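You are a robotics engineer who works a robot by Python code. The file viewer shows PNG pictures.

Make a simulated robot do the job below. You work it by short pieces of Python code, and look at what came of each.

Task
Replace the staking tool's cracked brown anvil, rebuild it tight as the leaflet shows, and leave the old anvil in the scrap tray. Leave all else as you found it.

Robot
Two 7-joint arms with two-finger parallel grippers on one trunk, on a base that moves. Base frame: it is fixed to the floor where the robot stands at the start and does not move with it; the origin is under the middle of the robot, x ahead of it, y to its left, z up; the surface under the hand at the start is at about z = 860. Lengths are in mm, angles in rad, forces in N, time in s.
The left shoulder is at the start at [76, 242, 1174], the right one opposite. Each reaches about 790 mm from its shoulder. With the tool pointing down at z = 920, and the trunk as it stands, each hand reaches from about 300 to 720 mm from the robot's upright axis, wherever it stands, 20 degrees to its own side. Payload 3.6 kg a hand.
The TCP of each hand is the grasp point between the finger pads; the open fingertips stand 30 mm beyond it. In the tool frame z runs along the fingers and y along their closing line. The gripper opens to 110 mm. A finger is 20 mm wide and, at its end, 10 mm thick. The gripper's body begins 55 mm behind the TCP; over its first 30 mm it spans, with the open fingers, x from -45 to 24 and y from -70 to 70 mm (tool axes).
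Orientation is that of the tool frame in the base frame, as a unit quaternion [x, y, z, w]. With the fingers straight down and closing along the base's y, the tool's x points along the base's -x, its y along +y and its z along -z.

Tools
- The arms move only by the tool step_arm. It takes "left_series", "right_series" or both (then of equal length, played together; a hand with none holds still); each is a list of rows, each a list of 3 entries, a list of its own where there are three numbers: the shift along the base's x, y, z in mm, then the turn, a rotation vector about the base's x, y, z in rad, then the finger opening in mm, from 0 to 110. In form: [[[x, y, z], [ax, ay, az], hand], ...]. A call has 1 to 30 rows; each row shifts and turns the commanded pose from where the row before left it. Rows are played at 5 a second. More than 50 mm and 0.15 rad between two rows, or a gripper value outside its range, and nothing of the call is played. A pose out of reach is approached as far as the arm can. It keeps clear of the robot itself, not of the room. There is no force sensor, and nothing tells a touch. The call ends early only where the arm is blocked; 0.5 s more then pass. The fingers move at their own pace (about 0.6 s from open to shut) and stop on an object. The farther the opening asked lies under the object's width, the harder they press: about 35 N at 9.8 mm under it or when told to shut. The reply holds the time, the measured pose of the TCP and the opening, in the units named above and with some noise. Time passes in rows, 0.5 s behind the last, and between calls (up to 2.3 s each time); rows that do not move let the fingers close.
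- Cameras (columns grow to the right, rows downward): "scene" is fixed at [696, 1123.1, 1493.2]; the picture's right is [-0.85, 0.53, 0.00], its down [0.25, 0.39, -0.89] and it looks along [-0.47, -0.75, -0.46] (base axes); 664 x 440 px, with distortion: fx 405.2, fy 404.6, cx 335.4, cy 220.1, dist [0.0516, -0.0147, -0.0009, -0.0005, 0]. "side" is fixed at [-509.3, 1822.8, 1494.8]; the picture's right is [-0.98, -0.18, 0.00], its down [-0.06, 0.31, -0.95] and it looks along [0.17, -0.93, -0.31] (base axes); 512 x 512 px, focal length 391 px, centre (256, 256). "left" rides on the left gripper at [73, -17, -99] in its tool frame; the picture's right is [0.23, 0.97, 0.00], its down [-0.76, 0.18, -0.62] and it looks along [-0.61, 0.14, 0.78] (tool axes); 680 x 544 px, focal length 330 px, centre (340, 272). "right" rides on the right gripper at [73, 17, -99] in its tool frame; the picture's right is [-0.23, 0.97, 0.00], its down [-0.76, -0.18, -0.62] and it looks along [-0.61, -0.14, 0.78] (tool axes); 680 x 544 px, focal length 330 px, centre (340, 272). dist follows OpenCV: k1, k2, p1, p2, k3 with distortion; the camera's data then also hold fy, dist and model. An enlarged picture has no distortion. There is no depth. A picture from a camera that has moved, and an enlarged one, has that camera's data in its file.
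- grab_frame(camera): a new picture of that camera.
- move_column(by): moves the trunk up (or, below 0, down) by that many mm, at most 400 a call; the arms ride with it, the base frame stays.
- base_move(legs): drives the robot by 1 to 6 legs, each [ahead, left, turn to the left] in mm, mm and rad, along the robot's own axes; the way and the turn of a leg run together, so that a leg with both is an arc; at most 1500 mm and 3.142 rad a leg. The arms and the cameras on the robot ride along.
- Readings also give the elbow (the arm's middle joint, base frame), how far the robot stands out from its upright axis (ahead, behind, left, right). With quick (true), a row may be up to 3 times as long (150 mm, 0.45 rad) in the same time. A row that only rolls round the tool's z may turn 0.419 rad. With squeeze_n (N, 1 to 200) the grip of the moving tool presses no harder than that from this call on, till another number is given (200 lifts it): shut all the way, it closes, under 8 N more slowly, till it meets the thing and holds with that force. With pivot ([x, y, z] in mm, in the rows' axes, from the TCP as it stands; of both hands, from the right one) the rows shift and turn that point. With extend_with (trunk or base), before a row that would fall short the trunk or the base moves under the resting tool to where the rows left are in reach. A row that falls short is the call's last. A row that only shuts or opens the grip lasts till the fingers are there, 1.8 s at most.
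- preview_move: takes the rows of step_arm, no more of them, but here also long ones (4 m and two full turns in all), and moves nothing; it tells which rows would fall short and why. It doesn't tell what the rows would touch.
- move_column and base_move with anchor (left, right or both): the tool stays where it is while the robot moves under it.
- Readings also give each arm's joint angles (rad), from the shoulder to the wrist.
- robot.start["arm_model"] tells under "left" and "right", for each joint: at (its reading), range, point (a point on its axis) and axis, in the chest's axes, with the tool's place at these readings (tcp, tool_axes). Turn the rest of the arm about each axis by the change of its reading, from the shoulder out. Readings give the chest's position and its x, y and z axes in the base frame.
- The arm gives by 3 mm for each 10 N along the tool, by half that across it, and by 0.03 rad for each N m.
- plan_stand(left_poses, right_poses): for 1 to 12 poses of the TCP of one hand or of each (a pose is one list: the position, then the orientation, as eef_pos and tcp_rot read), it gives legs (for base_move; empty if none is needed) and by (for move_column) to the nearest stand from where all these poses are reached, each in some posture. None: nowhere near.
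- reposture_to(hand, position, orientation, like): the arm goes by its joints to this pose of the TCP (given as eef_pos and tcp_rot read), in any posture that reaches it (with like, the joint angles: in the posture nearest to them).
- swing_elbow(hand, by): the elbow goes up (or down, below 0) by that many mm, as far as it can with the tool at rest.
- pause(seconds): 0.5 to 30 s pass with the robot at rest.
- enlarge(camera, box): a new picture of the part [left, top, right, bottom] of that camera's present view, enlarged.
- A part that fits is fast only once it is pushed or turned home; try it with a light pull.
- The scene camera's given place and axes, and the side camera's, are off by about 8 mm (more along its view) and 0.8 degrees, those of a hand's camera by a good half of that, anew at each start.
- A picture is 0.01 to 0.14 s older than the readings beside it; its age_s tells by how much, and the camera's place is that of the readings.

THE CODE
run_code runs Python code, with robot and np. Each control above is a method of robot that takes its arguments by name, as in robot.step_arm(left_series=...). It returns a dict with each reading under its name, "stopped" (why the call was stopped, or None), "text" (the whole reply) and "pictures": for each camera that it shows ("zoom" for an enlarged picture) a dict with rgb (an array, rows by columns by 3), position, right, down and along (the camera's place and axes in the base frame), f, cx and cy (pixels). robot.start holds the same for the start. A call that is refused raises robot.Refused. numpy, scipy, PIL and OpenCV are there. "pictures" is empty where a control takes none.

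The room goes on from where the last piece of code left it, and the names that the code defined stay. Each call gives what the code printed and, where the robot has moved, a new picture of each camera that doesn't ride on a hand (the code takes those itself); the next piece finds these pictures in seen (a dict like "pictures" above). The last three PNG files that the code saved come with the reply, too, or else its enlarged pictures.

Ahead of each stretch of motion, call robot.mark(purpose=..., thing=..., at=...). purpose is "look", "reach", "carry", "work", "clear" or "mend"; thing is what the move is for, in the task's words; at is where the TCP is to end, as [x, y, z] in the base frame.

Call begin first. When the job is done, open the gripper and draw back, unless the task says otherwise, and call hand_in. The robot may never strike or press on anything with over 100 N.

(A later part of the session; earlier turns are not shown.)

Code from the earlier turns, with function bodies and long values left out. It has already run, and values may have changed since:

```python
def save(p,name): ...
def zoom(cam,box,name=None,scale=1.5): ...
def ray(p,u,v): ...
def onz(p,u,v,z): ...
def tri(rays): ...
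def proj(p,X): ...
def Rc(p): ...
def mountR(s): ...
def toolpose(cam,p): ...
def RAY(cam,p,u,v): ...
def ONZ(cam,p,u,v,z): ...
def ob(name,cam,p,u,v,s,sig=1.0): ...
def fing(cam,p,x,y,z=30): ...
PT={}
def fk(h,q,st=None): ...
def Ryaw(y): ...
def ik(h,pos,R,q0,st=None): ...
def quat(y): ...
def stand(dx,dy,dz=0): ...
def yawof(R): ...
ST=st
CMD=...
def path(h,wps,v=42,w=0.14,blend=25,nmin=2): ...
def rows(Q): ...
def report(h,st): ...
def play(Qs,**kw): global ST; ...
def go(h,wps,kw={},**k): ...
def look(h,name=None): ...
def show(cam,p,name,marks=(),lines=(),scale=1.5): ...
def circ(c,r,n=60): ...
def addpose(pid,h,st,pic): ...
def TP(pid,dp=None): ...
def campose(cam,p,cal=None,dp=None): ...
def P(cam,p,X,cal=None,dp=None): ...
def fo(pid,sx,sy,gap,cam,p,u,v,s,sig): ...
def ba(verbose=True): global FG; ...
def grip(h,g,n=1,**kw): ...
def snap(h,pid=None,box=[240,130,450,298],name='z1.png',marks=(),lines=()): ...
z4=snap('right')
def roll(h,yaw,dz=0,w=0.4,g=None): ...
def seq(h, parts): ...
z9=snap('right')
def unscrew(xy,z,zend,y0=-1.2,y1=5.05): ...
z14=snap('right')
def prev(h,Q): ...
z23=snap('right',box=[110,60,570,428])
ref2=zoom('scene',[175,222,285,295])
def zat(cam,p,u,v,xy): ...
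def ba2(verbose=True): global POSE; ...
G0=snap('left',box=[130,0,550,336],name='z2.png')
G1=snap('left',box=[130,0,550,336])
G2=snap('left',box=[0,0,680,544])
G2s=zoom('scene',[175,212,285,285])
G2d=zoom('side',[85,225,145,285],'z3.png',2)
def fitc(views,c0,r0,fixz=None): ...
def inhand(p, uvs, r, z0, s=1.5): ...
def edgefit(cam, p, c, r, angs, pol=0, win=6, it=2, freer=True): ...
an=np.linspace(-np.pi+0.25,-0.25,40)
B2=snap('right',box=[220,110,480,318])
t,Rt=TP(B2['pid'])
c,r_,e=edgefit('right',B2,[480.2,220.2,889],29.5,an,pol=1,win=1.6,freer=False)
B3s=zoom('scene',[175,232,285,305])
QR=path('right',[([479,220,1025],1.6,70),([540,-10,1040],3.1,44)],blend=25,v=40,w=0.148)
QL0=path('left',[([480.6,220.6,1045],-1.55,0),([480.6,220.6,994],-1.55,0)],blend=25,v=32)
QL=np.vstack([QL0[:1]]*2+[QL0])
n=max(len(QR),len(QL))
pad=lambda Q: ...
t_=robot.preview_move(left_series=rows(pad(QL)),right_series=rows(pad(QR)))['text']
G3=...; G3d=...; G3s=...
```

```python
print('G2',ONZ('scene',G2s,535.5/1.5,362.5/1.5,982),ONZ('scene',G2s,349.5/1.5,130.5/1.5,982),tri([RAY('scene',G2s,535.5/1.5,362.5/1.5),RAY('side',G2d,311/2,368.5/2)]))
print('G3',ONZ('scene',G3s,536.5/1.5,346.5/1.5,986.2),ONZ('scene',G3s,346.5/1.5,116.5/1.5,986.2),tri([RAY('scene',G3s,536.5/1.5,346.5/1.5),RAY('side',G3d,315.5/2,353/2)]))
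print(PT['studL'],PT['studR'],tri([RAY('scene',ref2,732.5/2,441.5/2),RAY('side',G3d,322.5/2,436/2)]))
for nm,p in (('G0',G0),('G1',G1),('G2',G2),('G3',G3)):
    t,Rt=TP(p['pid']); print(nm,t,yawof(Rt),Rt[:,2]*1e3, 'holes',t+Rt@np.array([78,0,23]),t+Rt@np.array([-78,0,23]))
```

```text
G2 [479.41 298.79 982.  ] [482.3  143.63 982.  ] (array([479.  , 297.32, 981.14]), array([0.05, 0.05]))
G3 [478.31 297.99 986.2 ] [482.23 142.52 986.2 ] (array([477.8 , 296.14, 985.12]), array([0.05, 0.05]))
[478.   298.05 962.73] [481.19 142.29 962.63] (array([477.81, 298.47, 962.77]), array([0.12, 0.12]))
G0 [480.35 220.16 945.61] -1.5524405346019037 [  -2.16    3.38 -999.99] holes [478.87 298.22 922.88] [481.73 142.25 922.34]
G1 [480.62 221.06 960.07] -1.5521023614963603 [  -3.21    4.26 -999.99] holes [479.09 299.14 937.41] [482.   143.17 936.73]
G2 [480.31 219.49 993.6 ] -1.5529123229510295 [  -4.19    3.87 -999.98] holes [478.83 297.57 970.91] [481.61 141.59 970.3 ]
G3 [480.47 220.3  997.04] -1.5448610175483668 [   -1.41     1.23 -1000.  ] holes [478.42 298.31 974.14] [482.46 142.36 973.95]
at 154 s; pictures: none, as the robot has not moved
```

```python
go('left',[([480.4,220.6,962],-1.552,0)],v=7)
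G4s=zoom('scene',[175,222,285,295]); show('scene',G4s,'z2.png')
lag=ST['left_eef_pos'][2]-962
if lag<5:
    go('left',[([480.4,220.6,941.5],-1.552,0)],v=6)
G5=snap('left',box=[130,0,550,336])
G5s=zoom('scene',[175,222,285,295]); show('scene',G5s,'z3.png',scale=2)
```

```text
left t 155.8 cmd [480.4 220.6 962. ] -1.552 | read-cmd [-1.8 -0.1  4.2] fk-cmd [-1.59  0.61  3.17] rot mrad [ 4. -1.  1.] [ 5. -1. -1.] gap 57.9 j -0.152 0.527  
left t 157.3 cmd [480.4 220.6 941.5] -1.552 | read-cmd [-0.7  0.3  3.2] fk-cmd [-1.07  0.7   4.17] rot mrad [1. 1. 1.] [2. 1. 2.] gap 57.9 j -0.154 0.489  
P46 [479.62 220.89 945.22]
at 157 s; pictures: scene, side, z2.png, z1.png, z3.png
```

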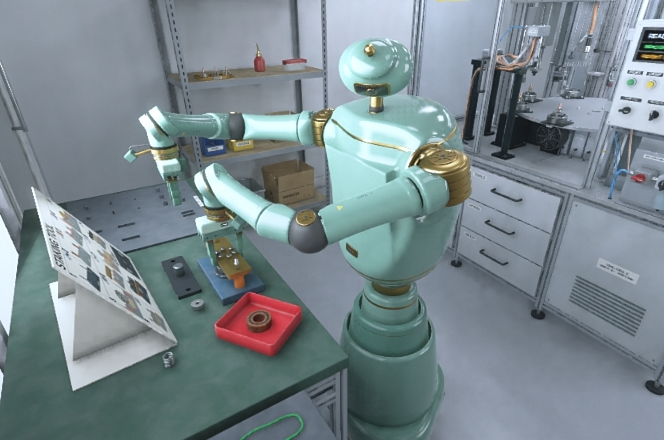

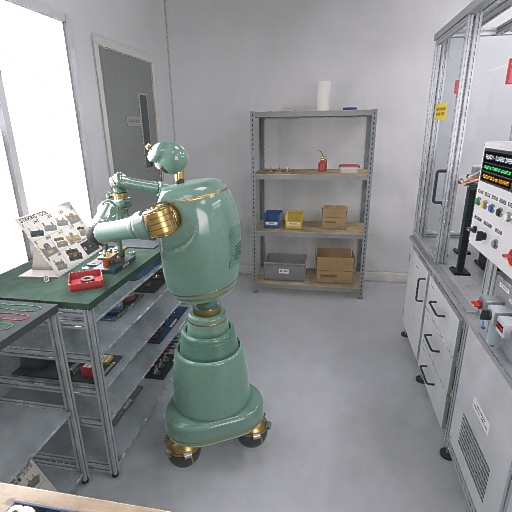

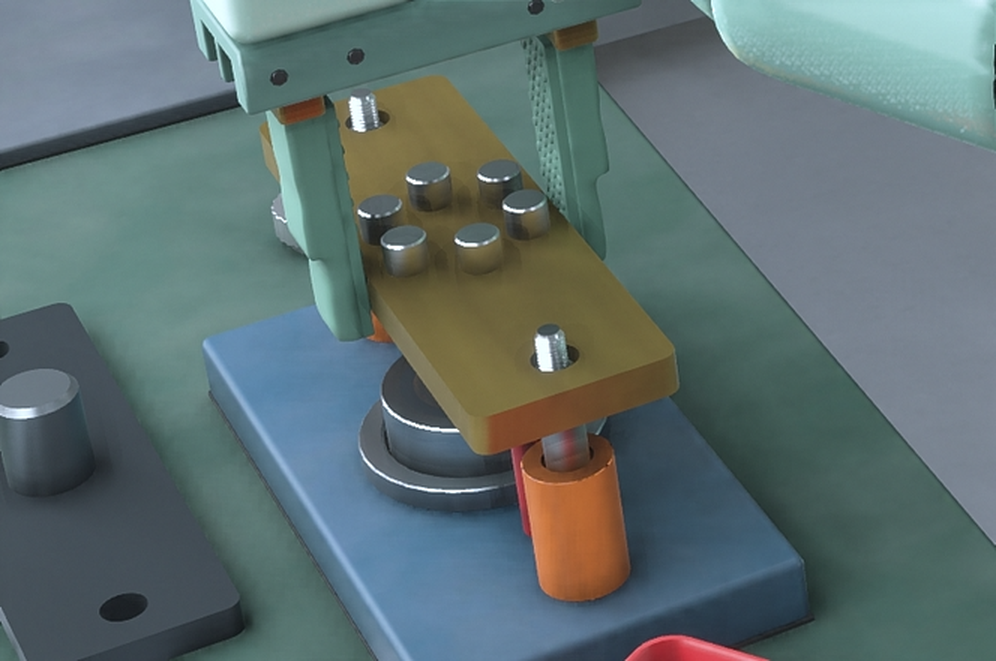

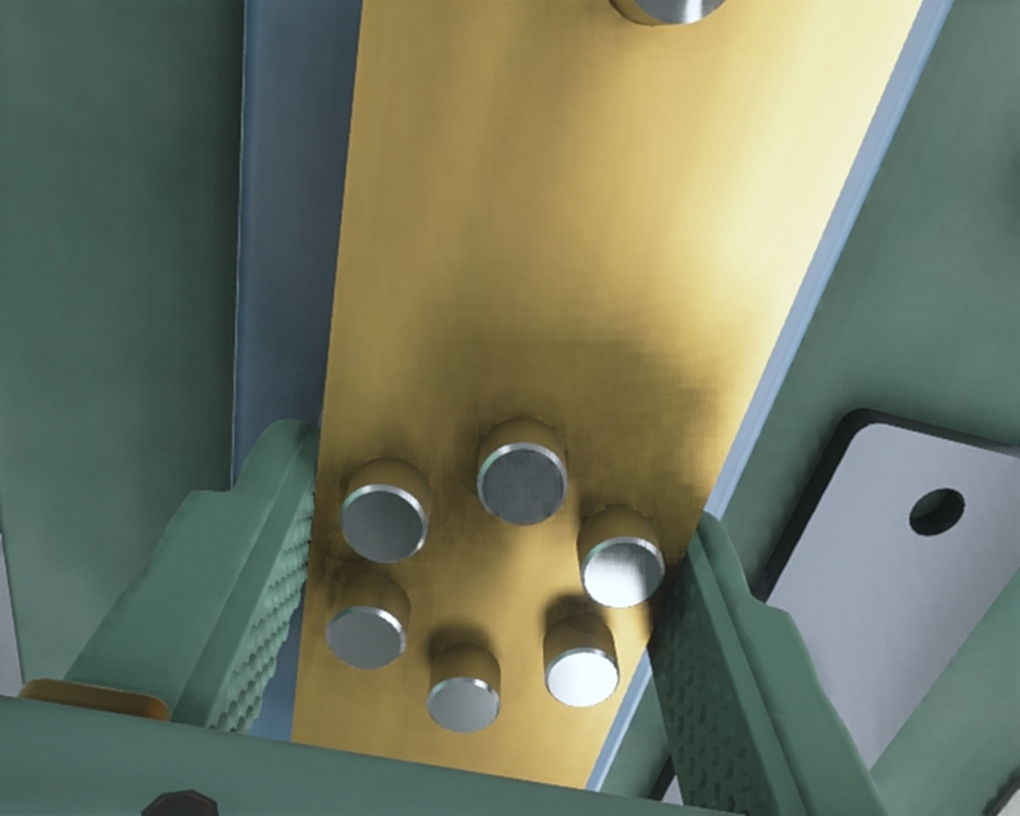

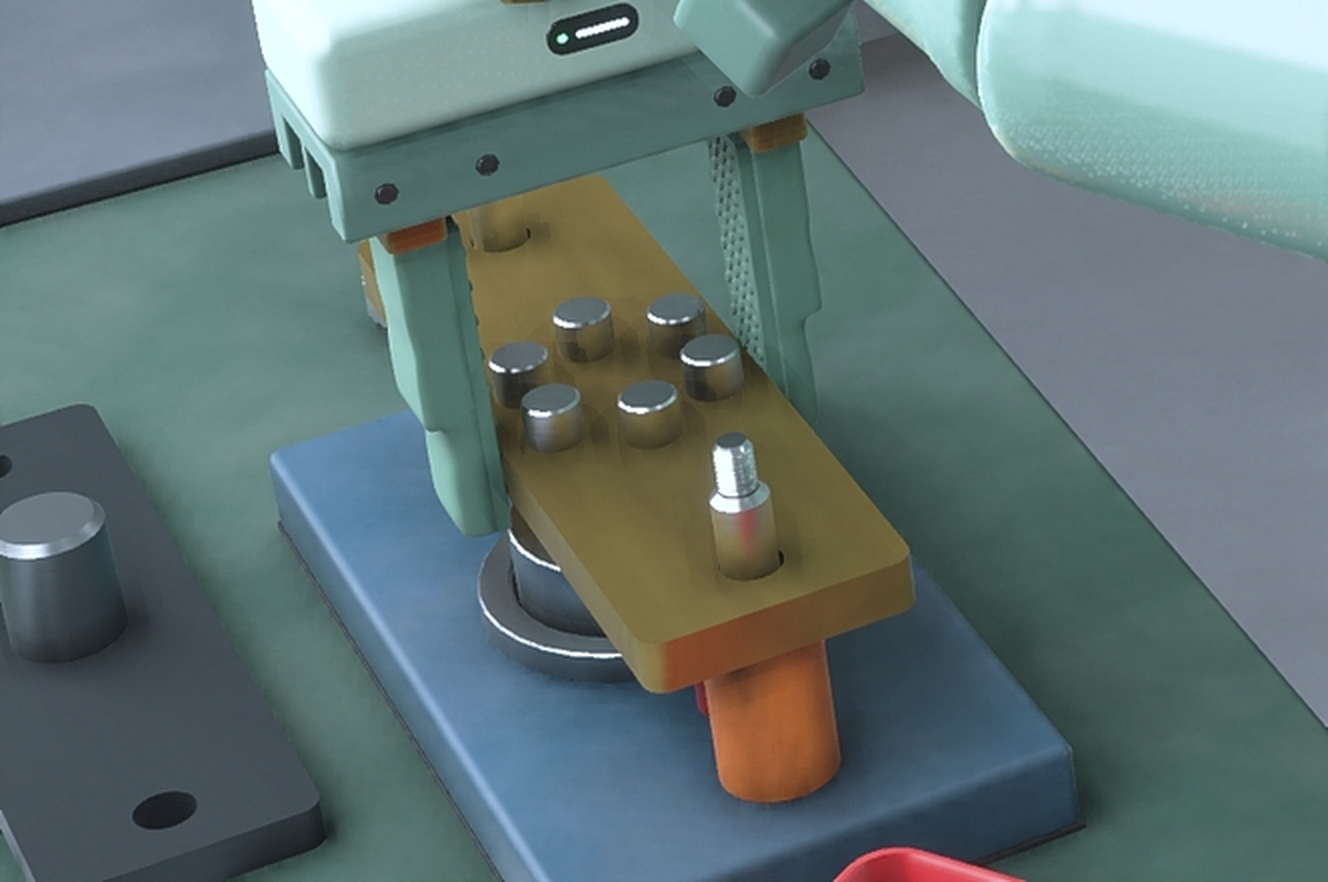

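```python
robot.mark(purpose='clear',thing='guide plate with its punches',at=[445,650,1060])
grip('left',76)
robot.mark(purpose='reach',thing='top plate',at=[590,150,903])
QL=path('left',[([480.4,220.6,1040],-1.552,80),([445,650,1060],-1.55,90)],blend=30,v=42)
QR0=path('right',[([590,150,1000],3.16,40),([590,150,903.5],3.16,38)],blend=35,v=30)
QR=np.vstack([QR0[:1]]*max(0,len(QL)-len(QR0)+1)+[QR0])
n=max(len(QR),len(QL)); pad=lambda Q:np.vstack([Q]+[Q[-1:]]*(n-len(Q)))
print(np.linalg.norm(pad(QR)[:,:2]-pad(QL)[:,:2],axis=1).round()); print(QR[-7:,:3])
t_=robot.preview_move(left_series=rows(pad(QL)),right_series=rows(pad(QR)))['text']; print(t_)
if 'every row' in t_:
    play({'left':QL,'right':QR})
    T0=snap('right',box=[110,60,570,428])
    T0s=zoom('scene',[175,222,285,295]); show('scene',T0s,'z2.png')
```

```text
left t 157.9 cmd [480.4 220.6 941.5] -1.552 | read-cmd [ 0.  -0.7 -0.8] fk-cmd [-2.44 -0.33  0.98] rot mrad [1. 1. 1.] [2. 1. 0.] gap 75.9 j -0.154 0.485  
[238. 238. 238. 244. 280. 319. 349. 366. 382. 397. 413. 429. 452. 488. 512. 521. 521.]
[[ 575.33  103.05 1011.74]
 [ 583.42  128.96 1003.88]
 [ 589.05  146.95  983.71]
 [ 590.    150.    955.78]
 [ 590.    150.    927.46]
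 [ 590.    150.    910.04]
 [ 590.    150.    903.5 ]]
every row is in reach
left t 162.5 cmd [ 445.  650. 1060.] -1.55 | read-cmd [0.7 0.  1. ] fk-cmd [-0.75 -1.09  1.56] rot mrad [-3. -0.  6.] [-5. -0.  4.] gap 89.8 j 1.115 0.183  
right t 162.5 cmd [590.  150.  903.5] 3.16 | read-cmd [ 0.9 -0.8 -1.3] fk-cmd [ 0.95 -1.29 -0.73] rot mrad [-2.  2. -4.] [-2.  4. -7.] gap 38.4 j 0.419 -1.747  
P47 [591.08 148.82 902.26]
at 162 s; pictures: scene, side, z1.png, z2.png
```

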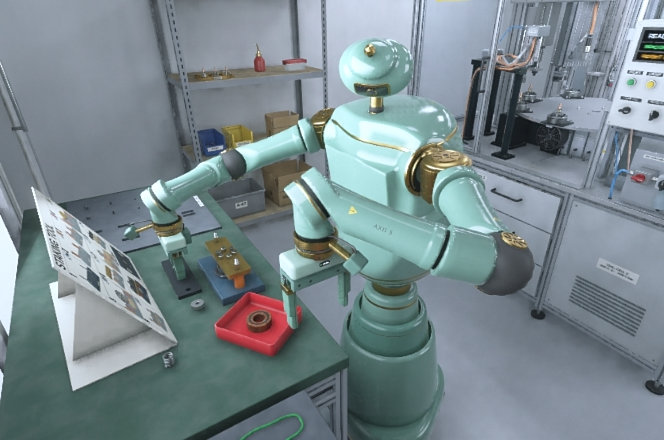

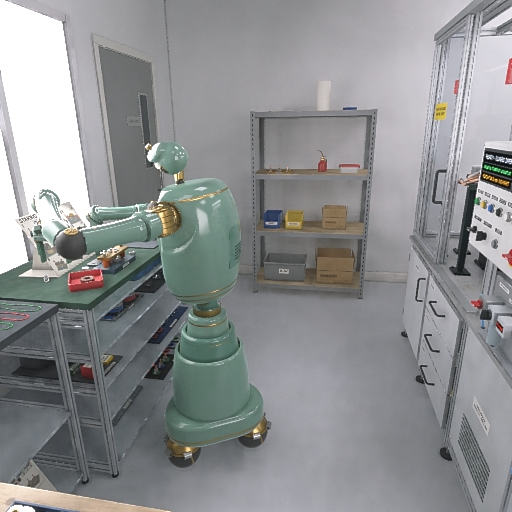

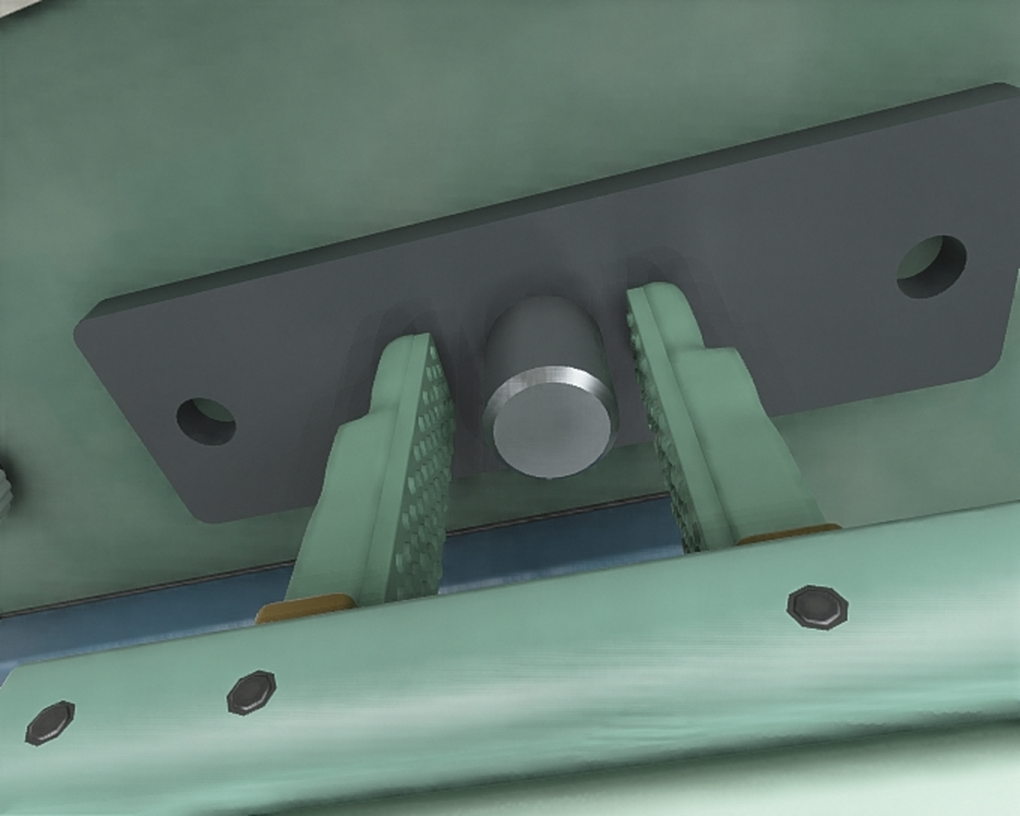

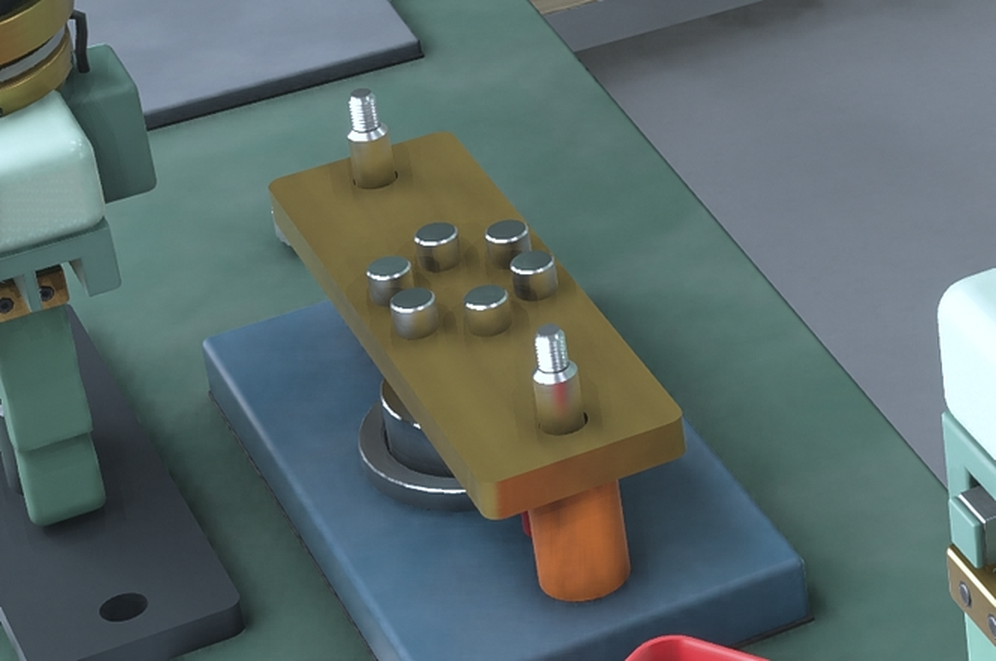

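```python
play({'right':seq('right',[([([589.6,148.6,903.7],3.162,31)],dict()),('grip',0)])})
T1=snap('right',box=[110,60,570,428],name='z3.png')
robot.mark(purpose='carry',thing='top plate',at=[480,221,987])
Q=path('right',[([589.6,148.6,1035],3.162,0),([480,221.3,1035],3.162,0),([480,221.3,1014],3.162,0)],blend=35,v=32)
print(Q[-5:,:3])
if prev('right',Q): play({'right':Q})
T2=snap('right',box=[110,60,570,428])
T2s=zoom('scene',[175,212,285,285]); show('scene',T2s,'z2.png')
```

```text
right t 163.5 cmd [589.6 148.6 903.7] 3.162 | read-cmd [ 0.6 -0.7 -1.1] fk-cmd [ 0.3  -0.8   0.07] rot mrad [-2.  6. -0.] [-2.  4.  2.] gap 24.4 j 0.424 -1.754  
P48 [590.49 147.93 903.05]
[[ 536.36  183.92 1035.  ]
 [ 512.29  199.88 1035.  ]
 [ 488.36  215.76 1032.72]
 [ 480.    221.3  1020.67]
 [ 480.    221.3  1014.  ]]
preview 11 rows: every row is in reach
right t 166.2 cmd [ 480.   221.3 1014. ] 3.162 | read-cmd [1.1 1.6 1.3] fk-cmd [ 1.75 -1.39  1.51] rot mrad [-2.  8. -0.] [-2.  5.  0.] gap 24.7 j 0.482 -1.154  
P49 [ 481.24  221.11 1015.21]
at 166 s; pictures: scene, side, z3.png, z1.png, z2.png
```

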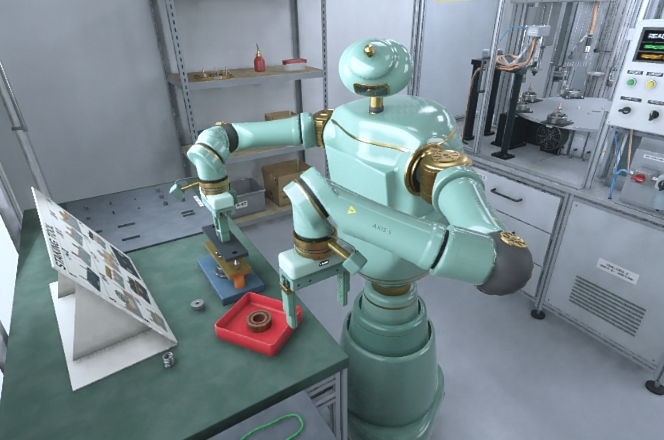

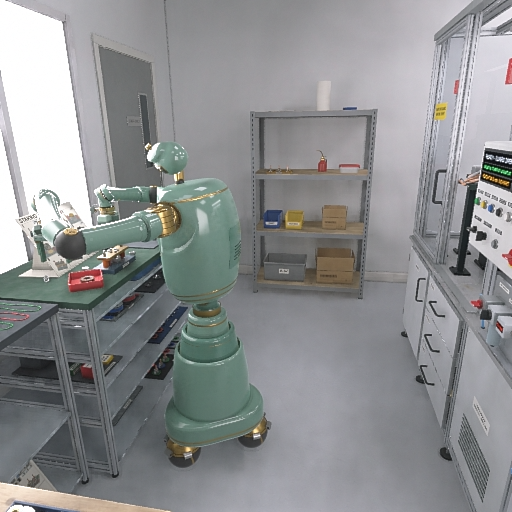

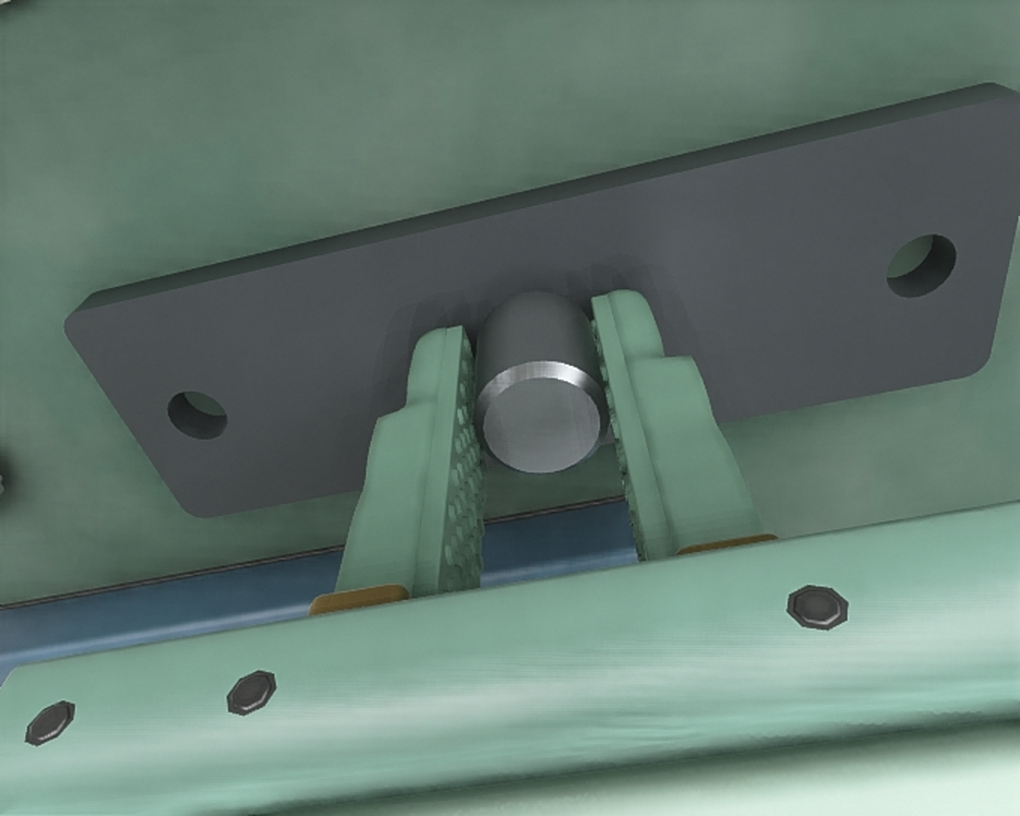

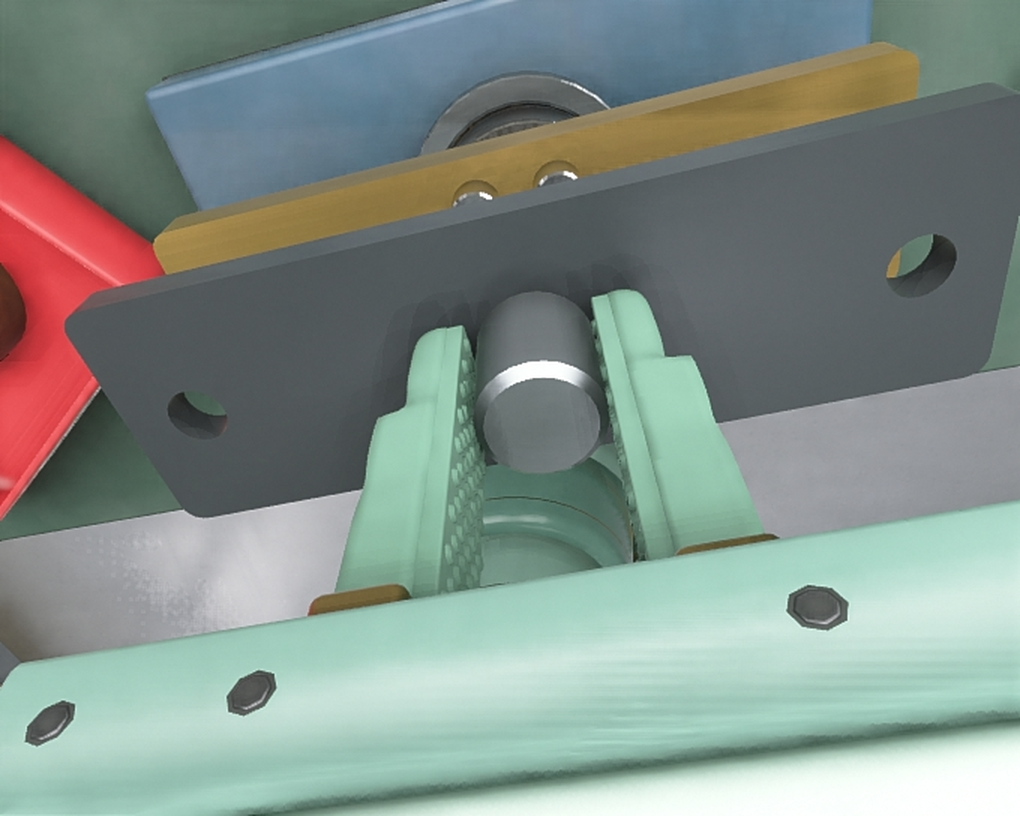

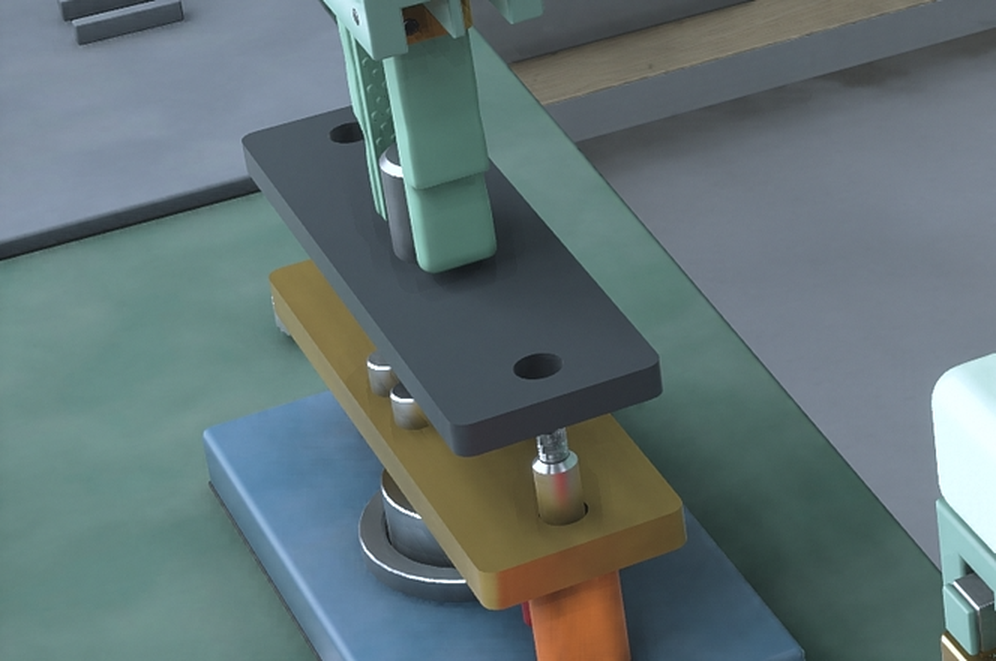

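```python
t,Rt=TP(T2['pid']); zt_=t[2]-35.1
hl=[ONZ('scene',T2s,537.5/1.5,366.5/1.5,zt_),ONZ('right',T2,198/1.5,415.5/1.5,zt_)]; hr=[ONZ('scene',T2s,349/1.5,133.5/1.5,zt_),ONZ('right',T2,922/1.5,266/1.5,zt_)]
print(hl,hr)
print('ref',ONZ('right',z23,198.5/1.5,416.5/1.5,TP(z23['pid'])[0][2]-35.1),ONZ('right',z23,923.5/1.5,263/1.5,TP(z23['pid'])[0][2]-35.1))
hl=np.mean(hl,0);hr=np.mean(hr,0)
dxy=((PT['studL']+PT['studR'])/2-(hl+hr)/2)[:2]
ang=lambda a,b:np.arctan2(-(a-b)[0],(a-b)[1])
dyaw=ang(PT['studL'],PT['studR'])-ang(hl,hr); print(dxy,dyaw)
if np.abs(dxy).max()<2.5 and abs(dyaw)<0.02:
    xy=CMD['right']['p'][:2]+0.7*dxy; yw=CMD['right']['yaw']+dyaw
    go('right',[(np.r_[xy,1009],yw,0),(np.r_[xy,984.5],yw,0)],v=5,blend=2)
    T3=snap('right',box=[110,60,570,428])
    T3s=zoom('scene',[175,222,285,295]); show('scene',T3s,'z2.png')
```

```text
[array([478.81, 297.96, 980.11]), array([478.76, 299.6 , 980.11])] [array([482.18, 141.79, 980.11]), array([481.71, 142.67, 980.11])]
ref [477.38 298.28 952.25] [480.84 141.1  952.25]
[-0.77 -0.33] 0.0003101156068672263
right t 167.9 cmd [479.46 221.07 984.5 ] 3.162 | read-cmd [ 1.34 -1.17  3.2 ] fk-cmd [ 1.08 -1.79  3.32] rot mrad [-2.  6.  3.] [ 2.  6. -1.] gap 24.7 j 0.487 -1.183  
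P50 [480.9  219.26 987.81]
at 168 s; pictures: scene, side, z1.png, z2.png
```

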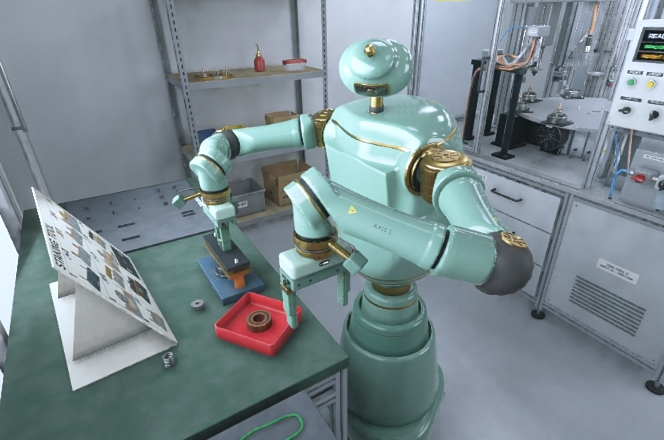

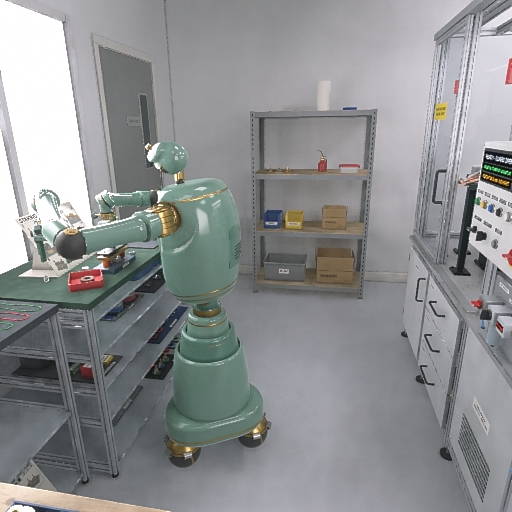

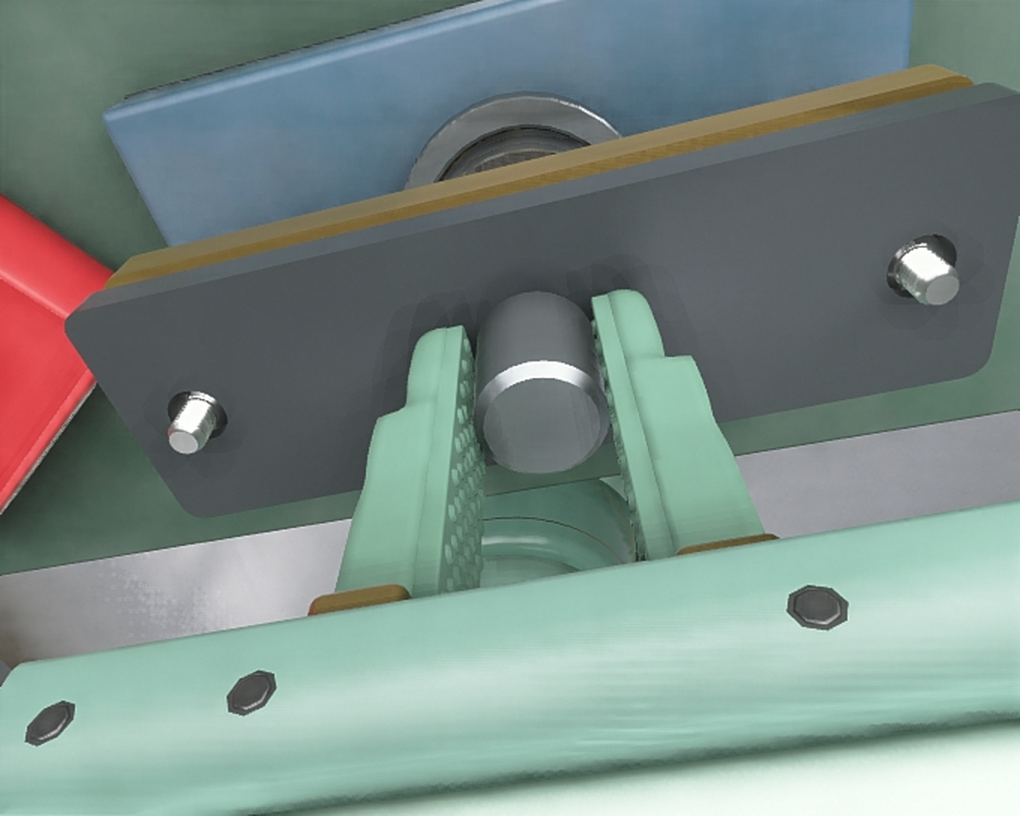

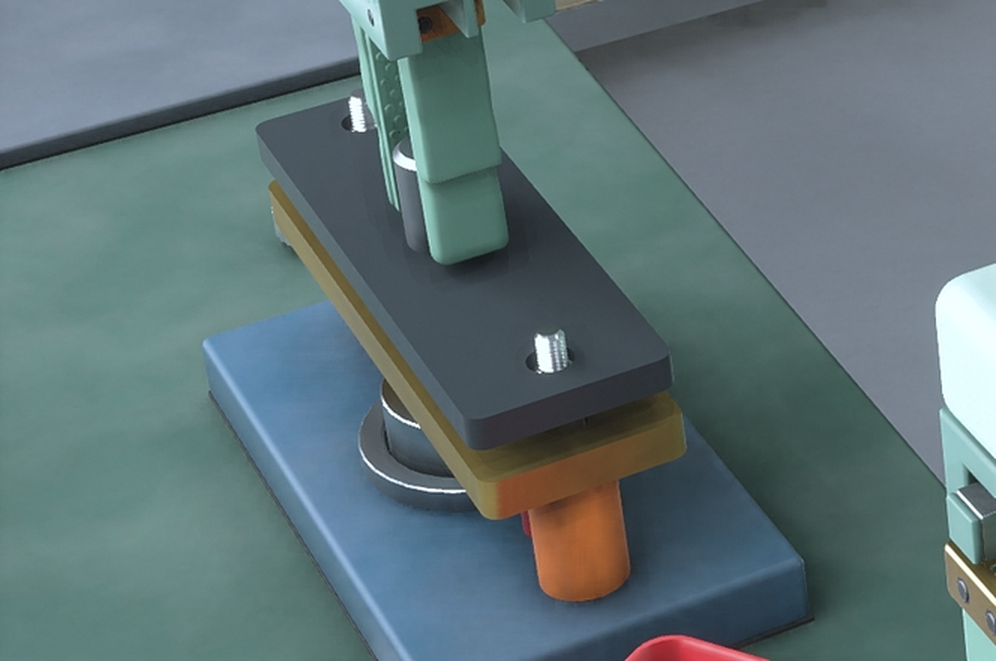

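```python
robot.mark(purpose='clear',thing='top plate',at=[480,221,1025])
grip('right',42)
robot.mark(purpose='reach',thing='left nut',at=[585,300,893])
Q=path('right',[([480,221,1030],3.16,44),([585,300,1020],3.2,44),([585,300,893],3.2,42)],blend=30,v=36)
print(Q[:,:3].round().tolist())
if prev('right',Q): play({'right':Q})
N0=snap('right'); t,Rt=TP(N0['pid']); show('right',N0,'z1.png',[t+Rt[:,2]*(t[2]-875)])
N0s=zoom('scene',[175,222,285,295]); show('scene',N0s,'z2.png')
```

```text
right t 168.6 cmd [479.46 221.07 984.5 ] 3.162 | read-cmd [ 1.34 -0.77  0.9 ] fk-cmd [ 0.52 -2.47  0.52] rot mrad [-2. -0. -3.] [-3.  1. -2.] gap 41.3 j 0.489 -1.18  
[[479.0, 221.0, 984.0], [480.0, 221.0, 998.0], [488.0, 227.0, 1025.0], [516.0, 248.0, 1027.0], [544.0, 269.0, 1024.0], [571.0, 290.0, 1020.0], [585.0, 300.0, 992.0], [585.0, 300.0, 957.0], [585.0, 300.0, 922.0], [585.0, 300.0, 901.0], [585.0, 300.0, 893.0]]
preview 10 rows: every row is in reach
right t 171.1 cmd [585. 300. 893.] 3.2 | read-cmd [ 2.3 -1.6 -1.5] fk-cmd [ 0.9  -1.98 -0.82] rot mrad [-2.  4. -2.] [-1.  3. -4.] gap 41.8 j 0.03 -1.707  
P51 [586.68 298.63 891.56]
at 171 s; pictures: scene, side, z1.png, z2.png
```

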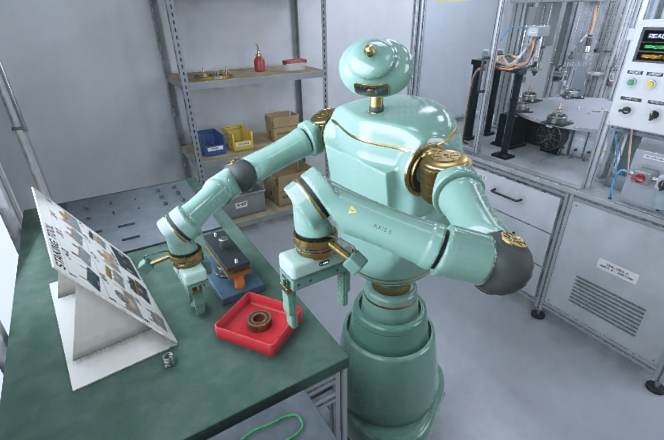

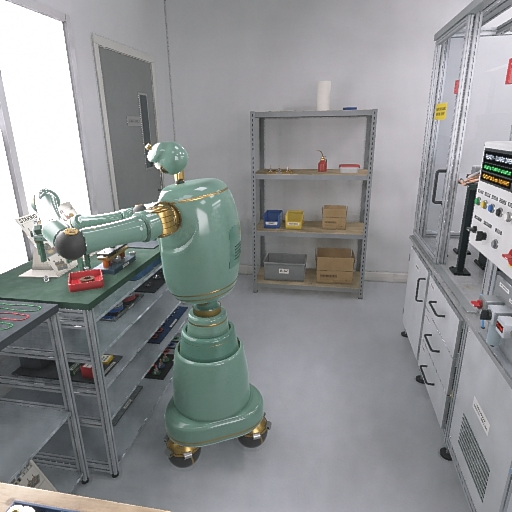

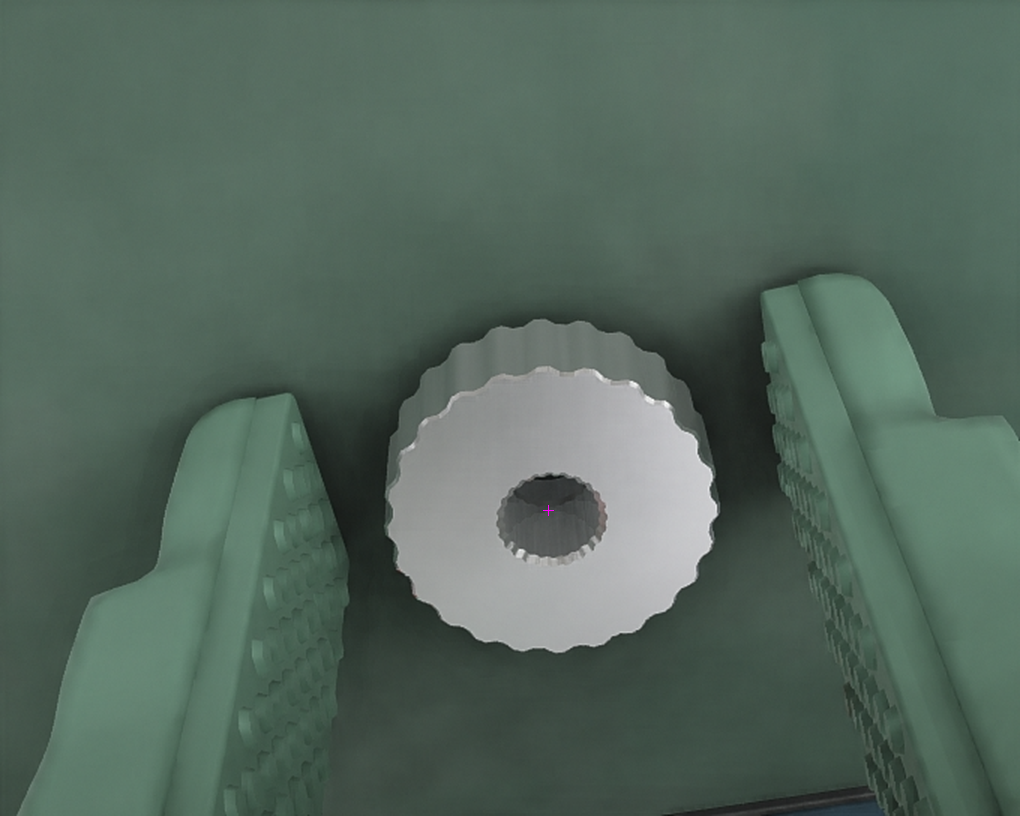

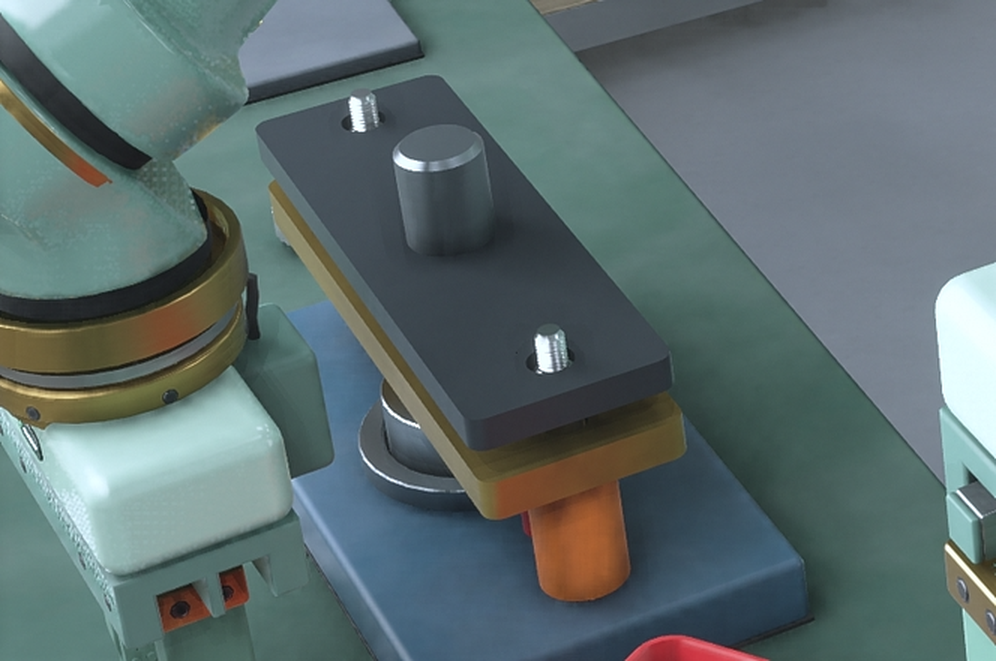

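```python
play({'right':seq('right',[([([584.3,299.9,894.0],3.2,35)],dict()),('grip',0)])})
N1=snap('right',name='z3.png')
robot.mark(purpose='carry',thing='left nut',at=[478,298,992])
Q=path('right',[([584.3,299.9,1020],3.9,0),([478.2,299,1020],5.0,0),([478.2,299,1001],5.1,0)],blend=28,v=36,w=0.148)
print(Q[-6:,:4])
if prev('right',Q): play({'right':Q})
N2=snap('right')
N2s=zoom('scene',[175,222,285,295]); show('scene',N2s,'z2.png')
```

```text
right t 172.4 cmd [584.3 299.9 894. ] 3.2 | read-cmd [ 0.5 -2.2 -0.6] fk-cmd [ 0.3  -2.34 -0.37] rot mrad [-2.  4. -2.] [-1.  4. -3.] gap 28.1 j 0.035 -1.698  
P52 [585.14 297.74 893.47]
[[ 522.17  299.37 1020.      4.54]
 [ 508.23  299.25 1020.      4.69]
 [ 494.57  299.14 1019.45    4.83]
 [ 482.22  299.03 1016.31    4.98]
 [ 478.2   299.   1007.34    5.07]
 [ 478.2   299.   1001.      5.1 ]]
preview 15 rows: every row is in reach
right t 175.7 cmd [ 478.2  299.  1001. ] 5.1 | read-cmd [ 0.8 -1.3  0. ] fk-cmd [ 0.07 -2.32  0.01] rot mrad [ 1.  2. -6.] [ 1.  0. -6.] gap 28.1 j 0.197 -2.791  
P53 [ 478.53  297.3  1001.08]
at 176 s; pictures: scene, side, z3.png, z1.png, z2.png
```

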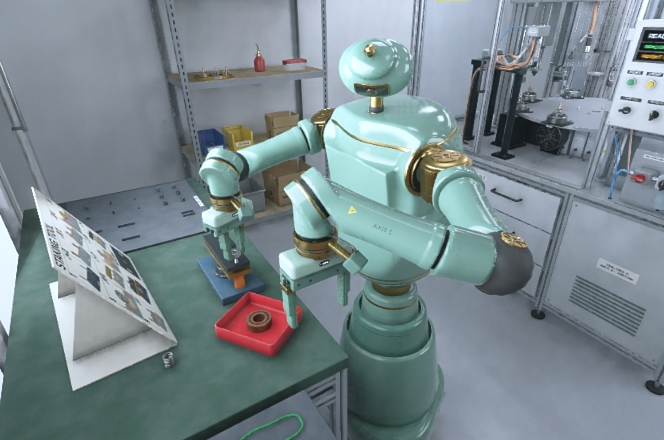

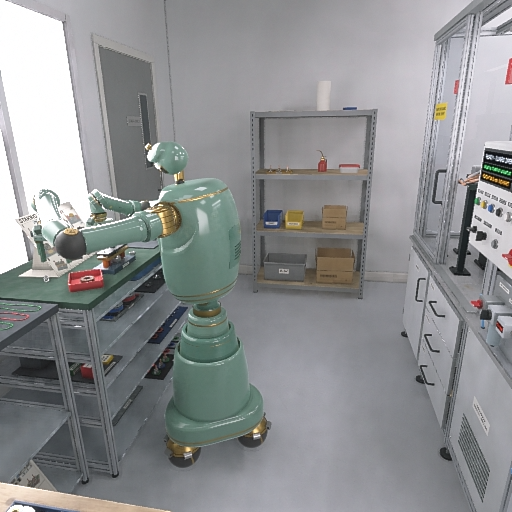

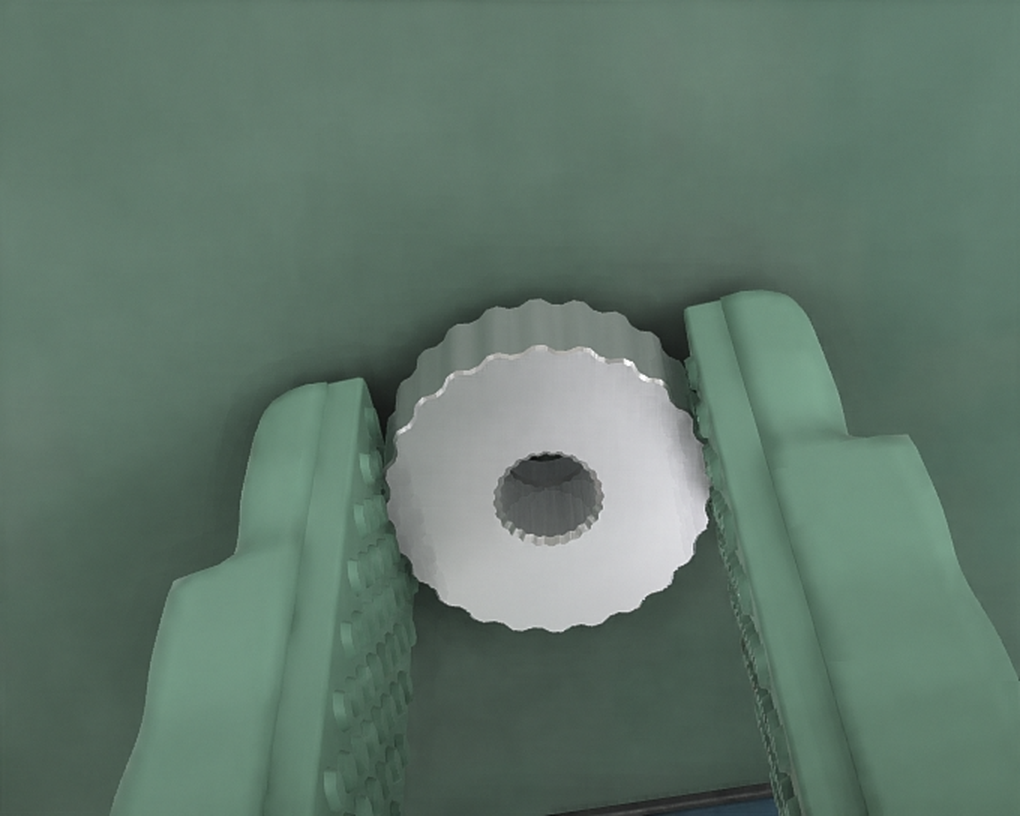

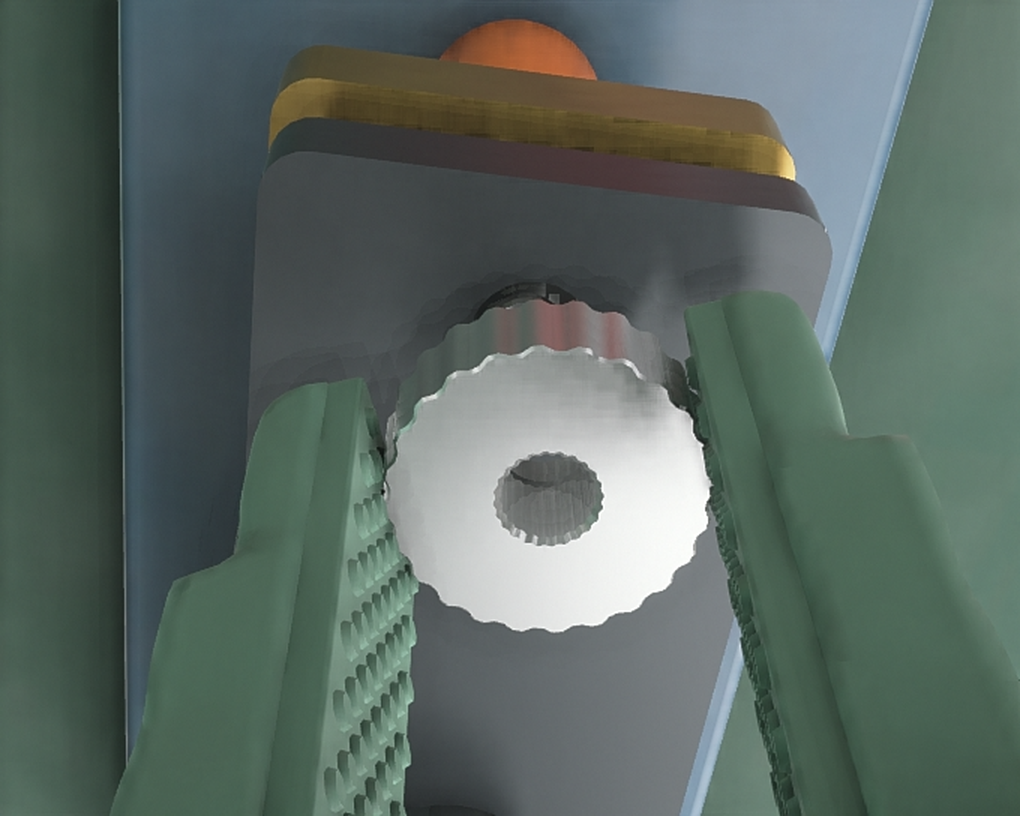

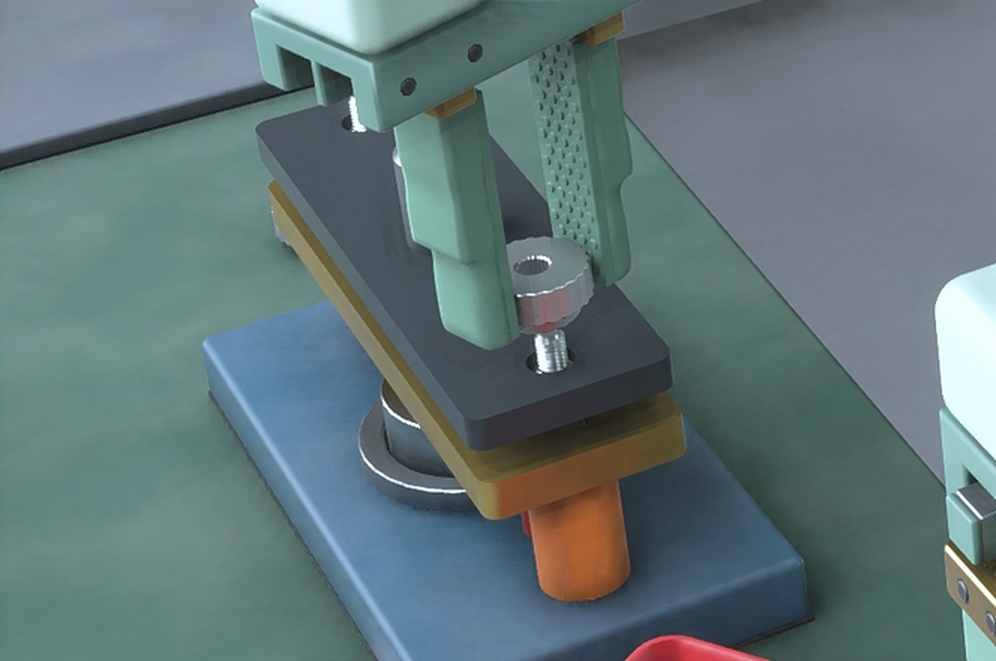

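```python
t,Rt=TP(N2['pid'])
ztop=t[2]-18.2
print('scene nut',ONZ('scene',N2s,532.5/1.5,266.5/1.5,ztop),'stud',ONZ('scene',N0s,549/1.5,330.5/1.5,962.7),PT['studL'])
print('hand nut',ONZ('right',N2,549.5/1.5,499/1.5,ztop))
for nm,p in (('z4',z4),('z9',z9),('z14',z14),('N2',N2)):
    tt,RR=TP(p['pid'])
    c,r_,e=edgefit('right',p,[477.9,298.2,882],12.8,np.linspace(0.75,2.75,40),win=2.5,freer=False,it=3); print(nm,c,round(e,2),tt,(tt+RR[:,2]*25-c)[:2])
show('right',N2,'z1.png',lines=[circ(c,r_)])
N2d=zoom('side',[85,225,145,285]); show('side',N2d,'z2.png',[PT['studL'],np.r_[PT['studL'][:2],ztop]],scale=2)
```

```text
scene nut [479.42 297.16 982.88] stud [477.83 298.22 962.7 ] [478.   298.05 962.73]
hand nut [478.6  297.53 982.88]
z4 [478.7  297.53 882.  ] 0.04 [478.76 297.92 985.86] [0.12 0.33]
z9 [478.32 298.24 882.  ] 0.04 [478.57 298.13 990.9 ] [ 0.29 -0.19]
z14 [478.42 297.66 882.  ] 0.05 [478.16 297.1  998.26] [-0.24 -0.64]
N2 [476.96 297.78 882.  ] 0.07 [ 478.53  297.3  1001.08] [ 1.55 -0.46]
at 176 s; pictures: z1.png, z2.png
```

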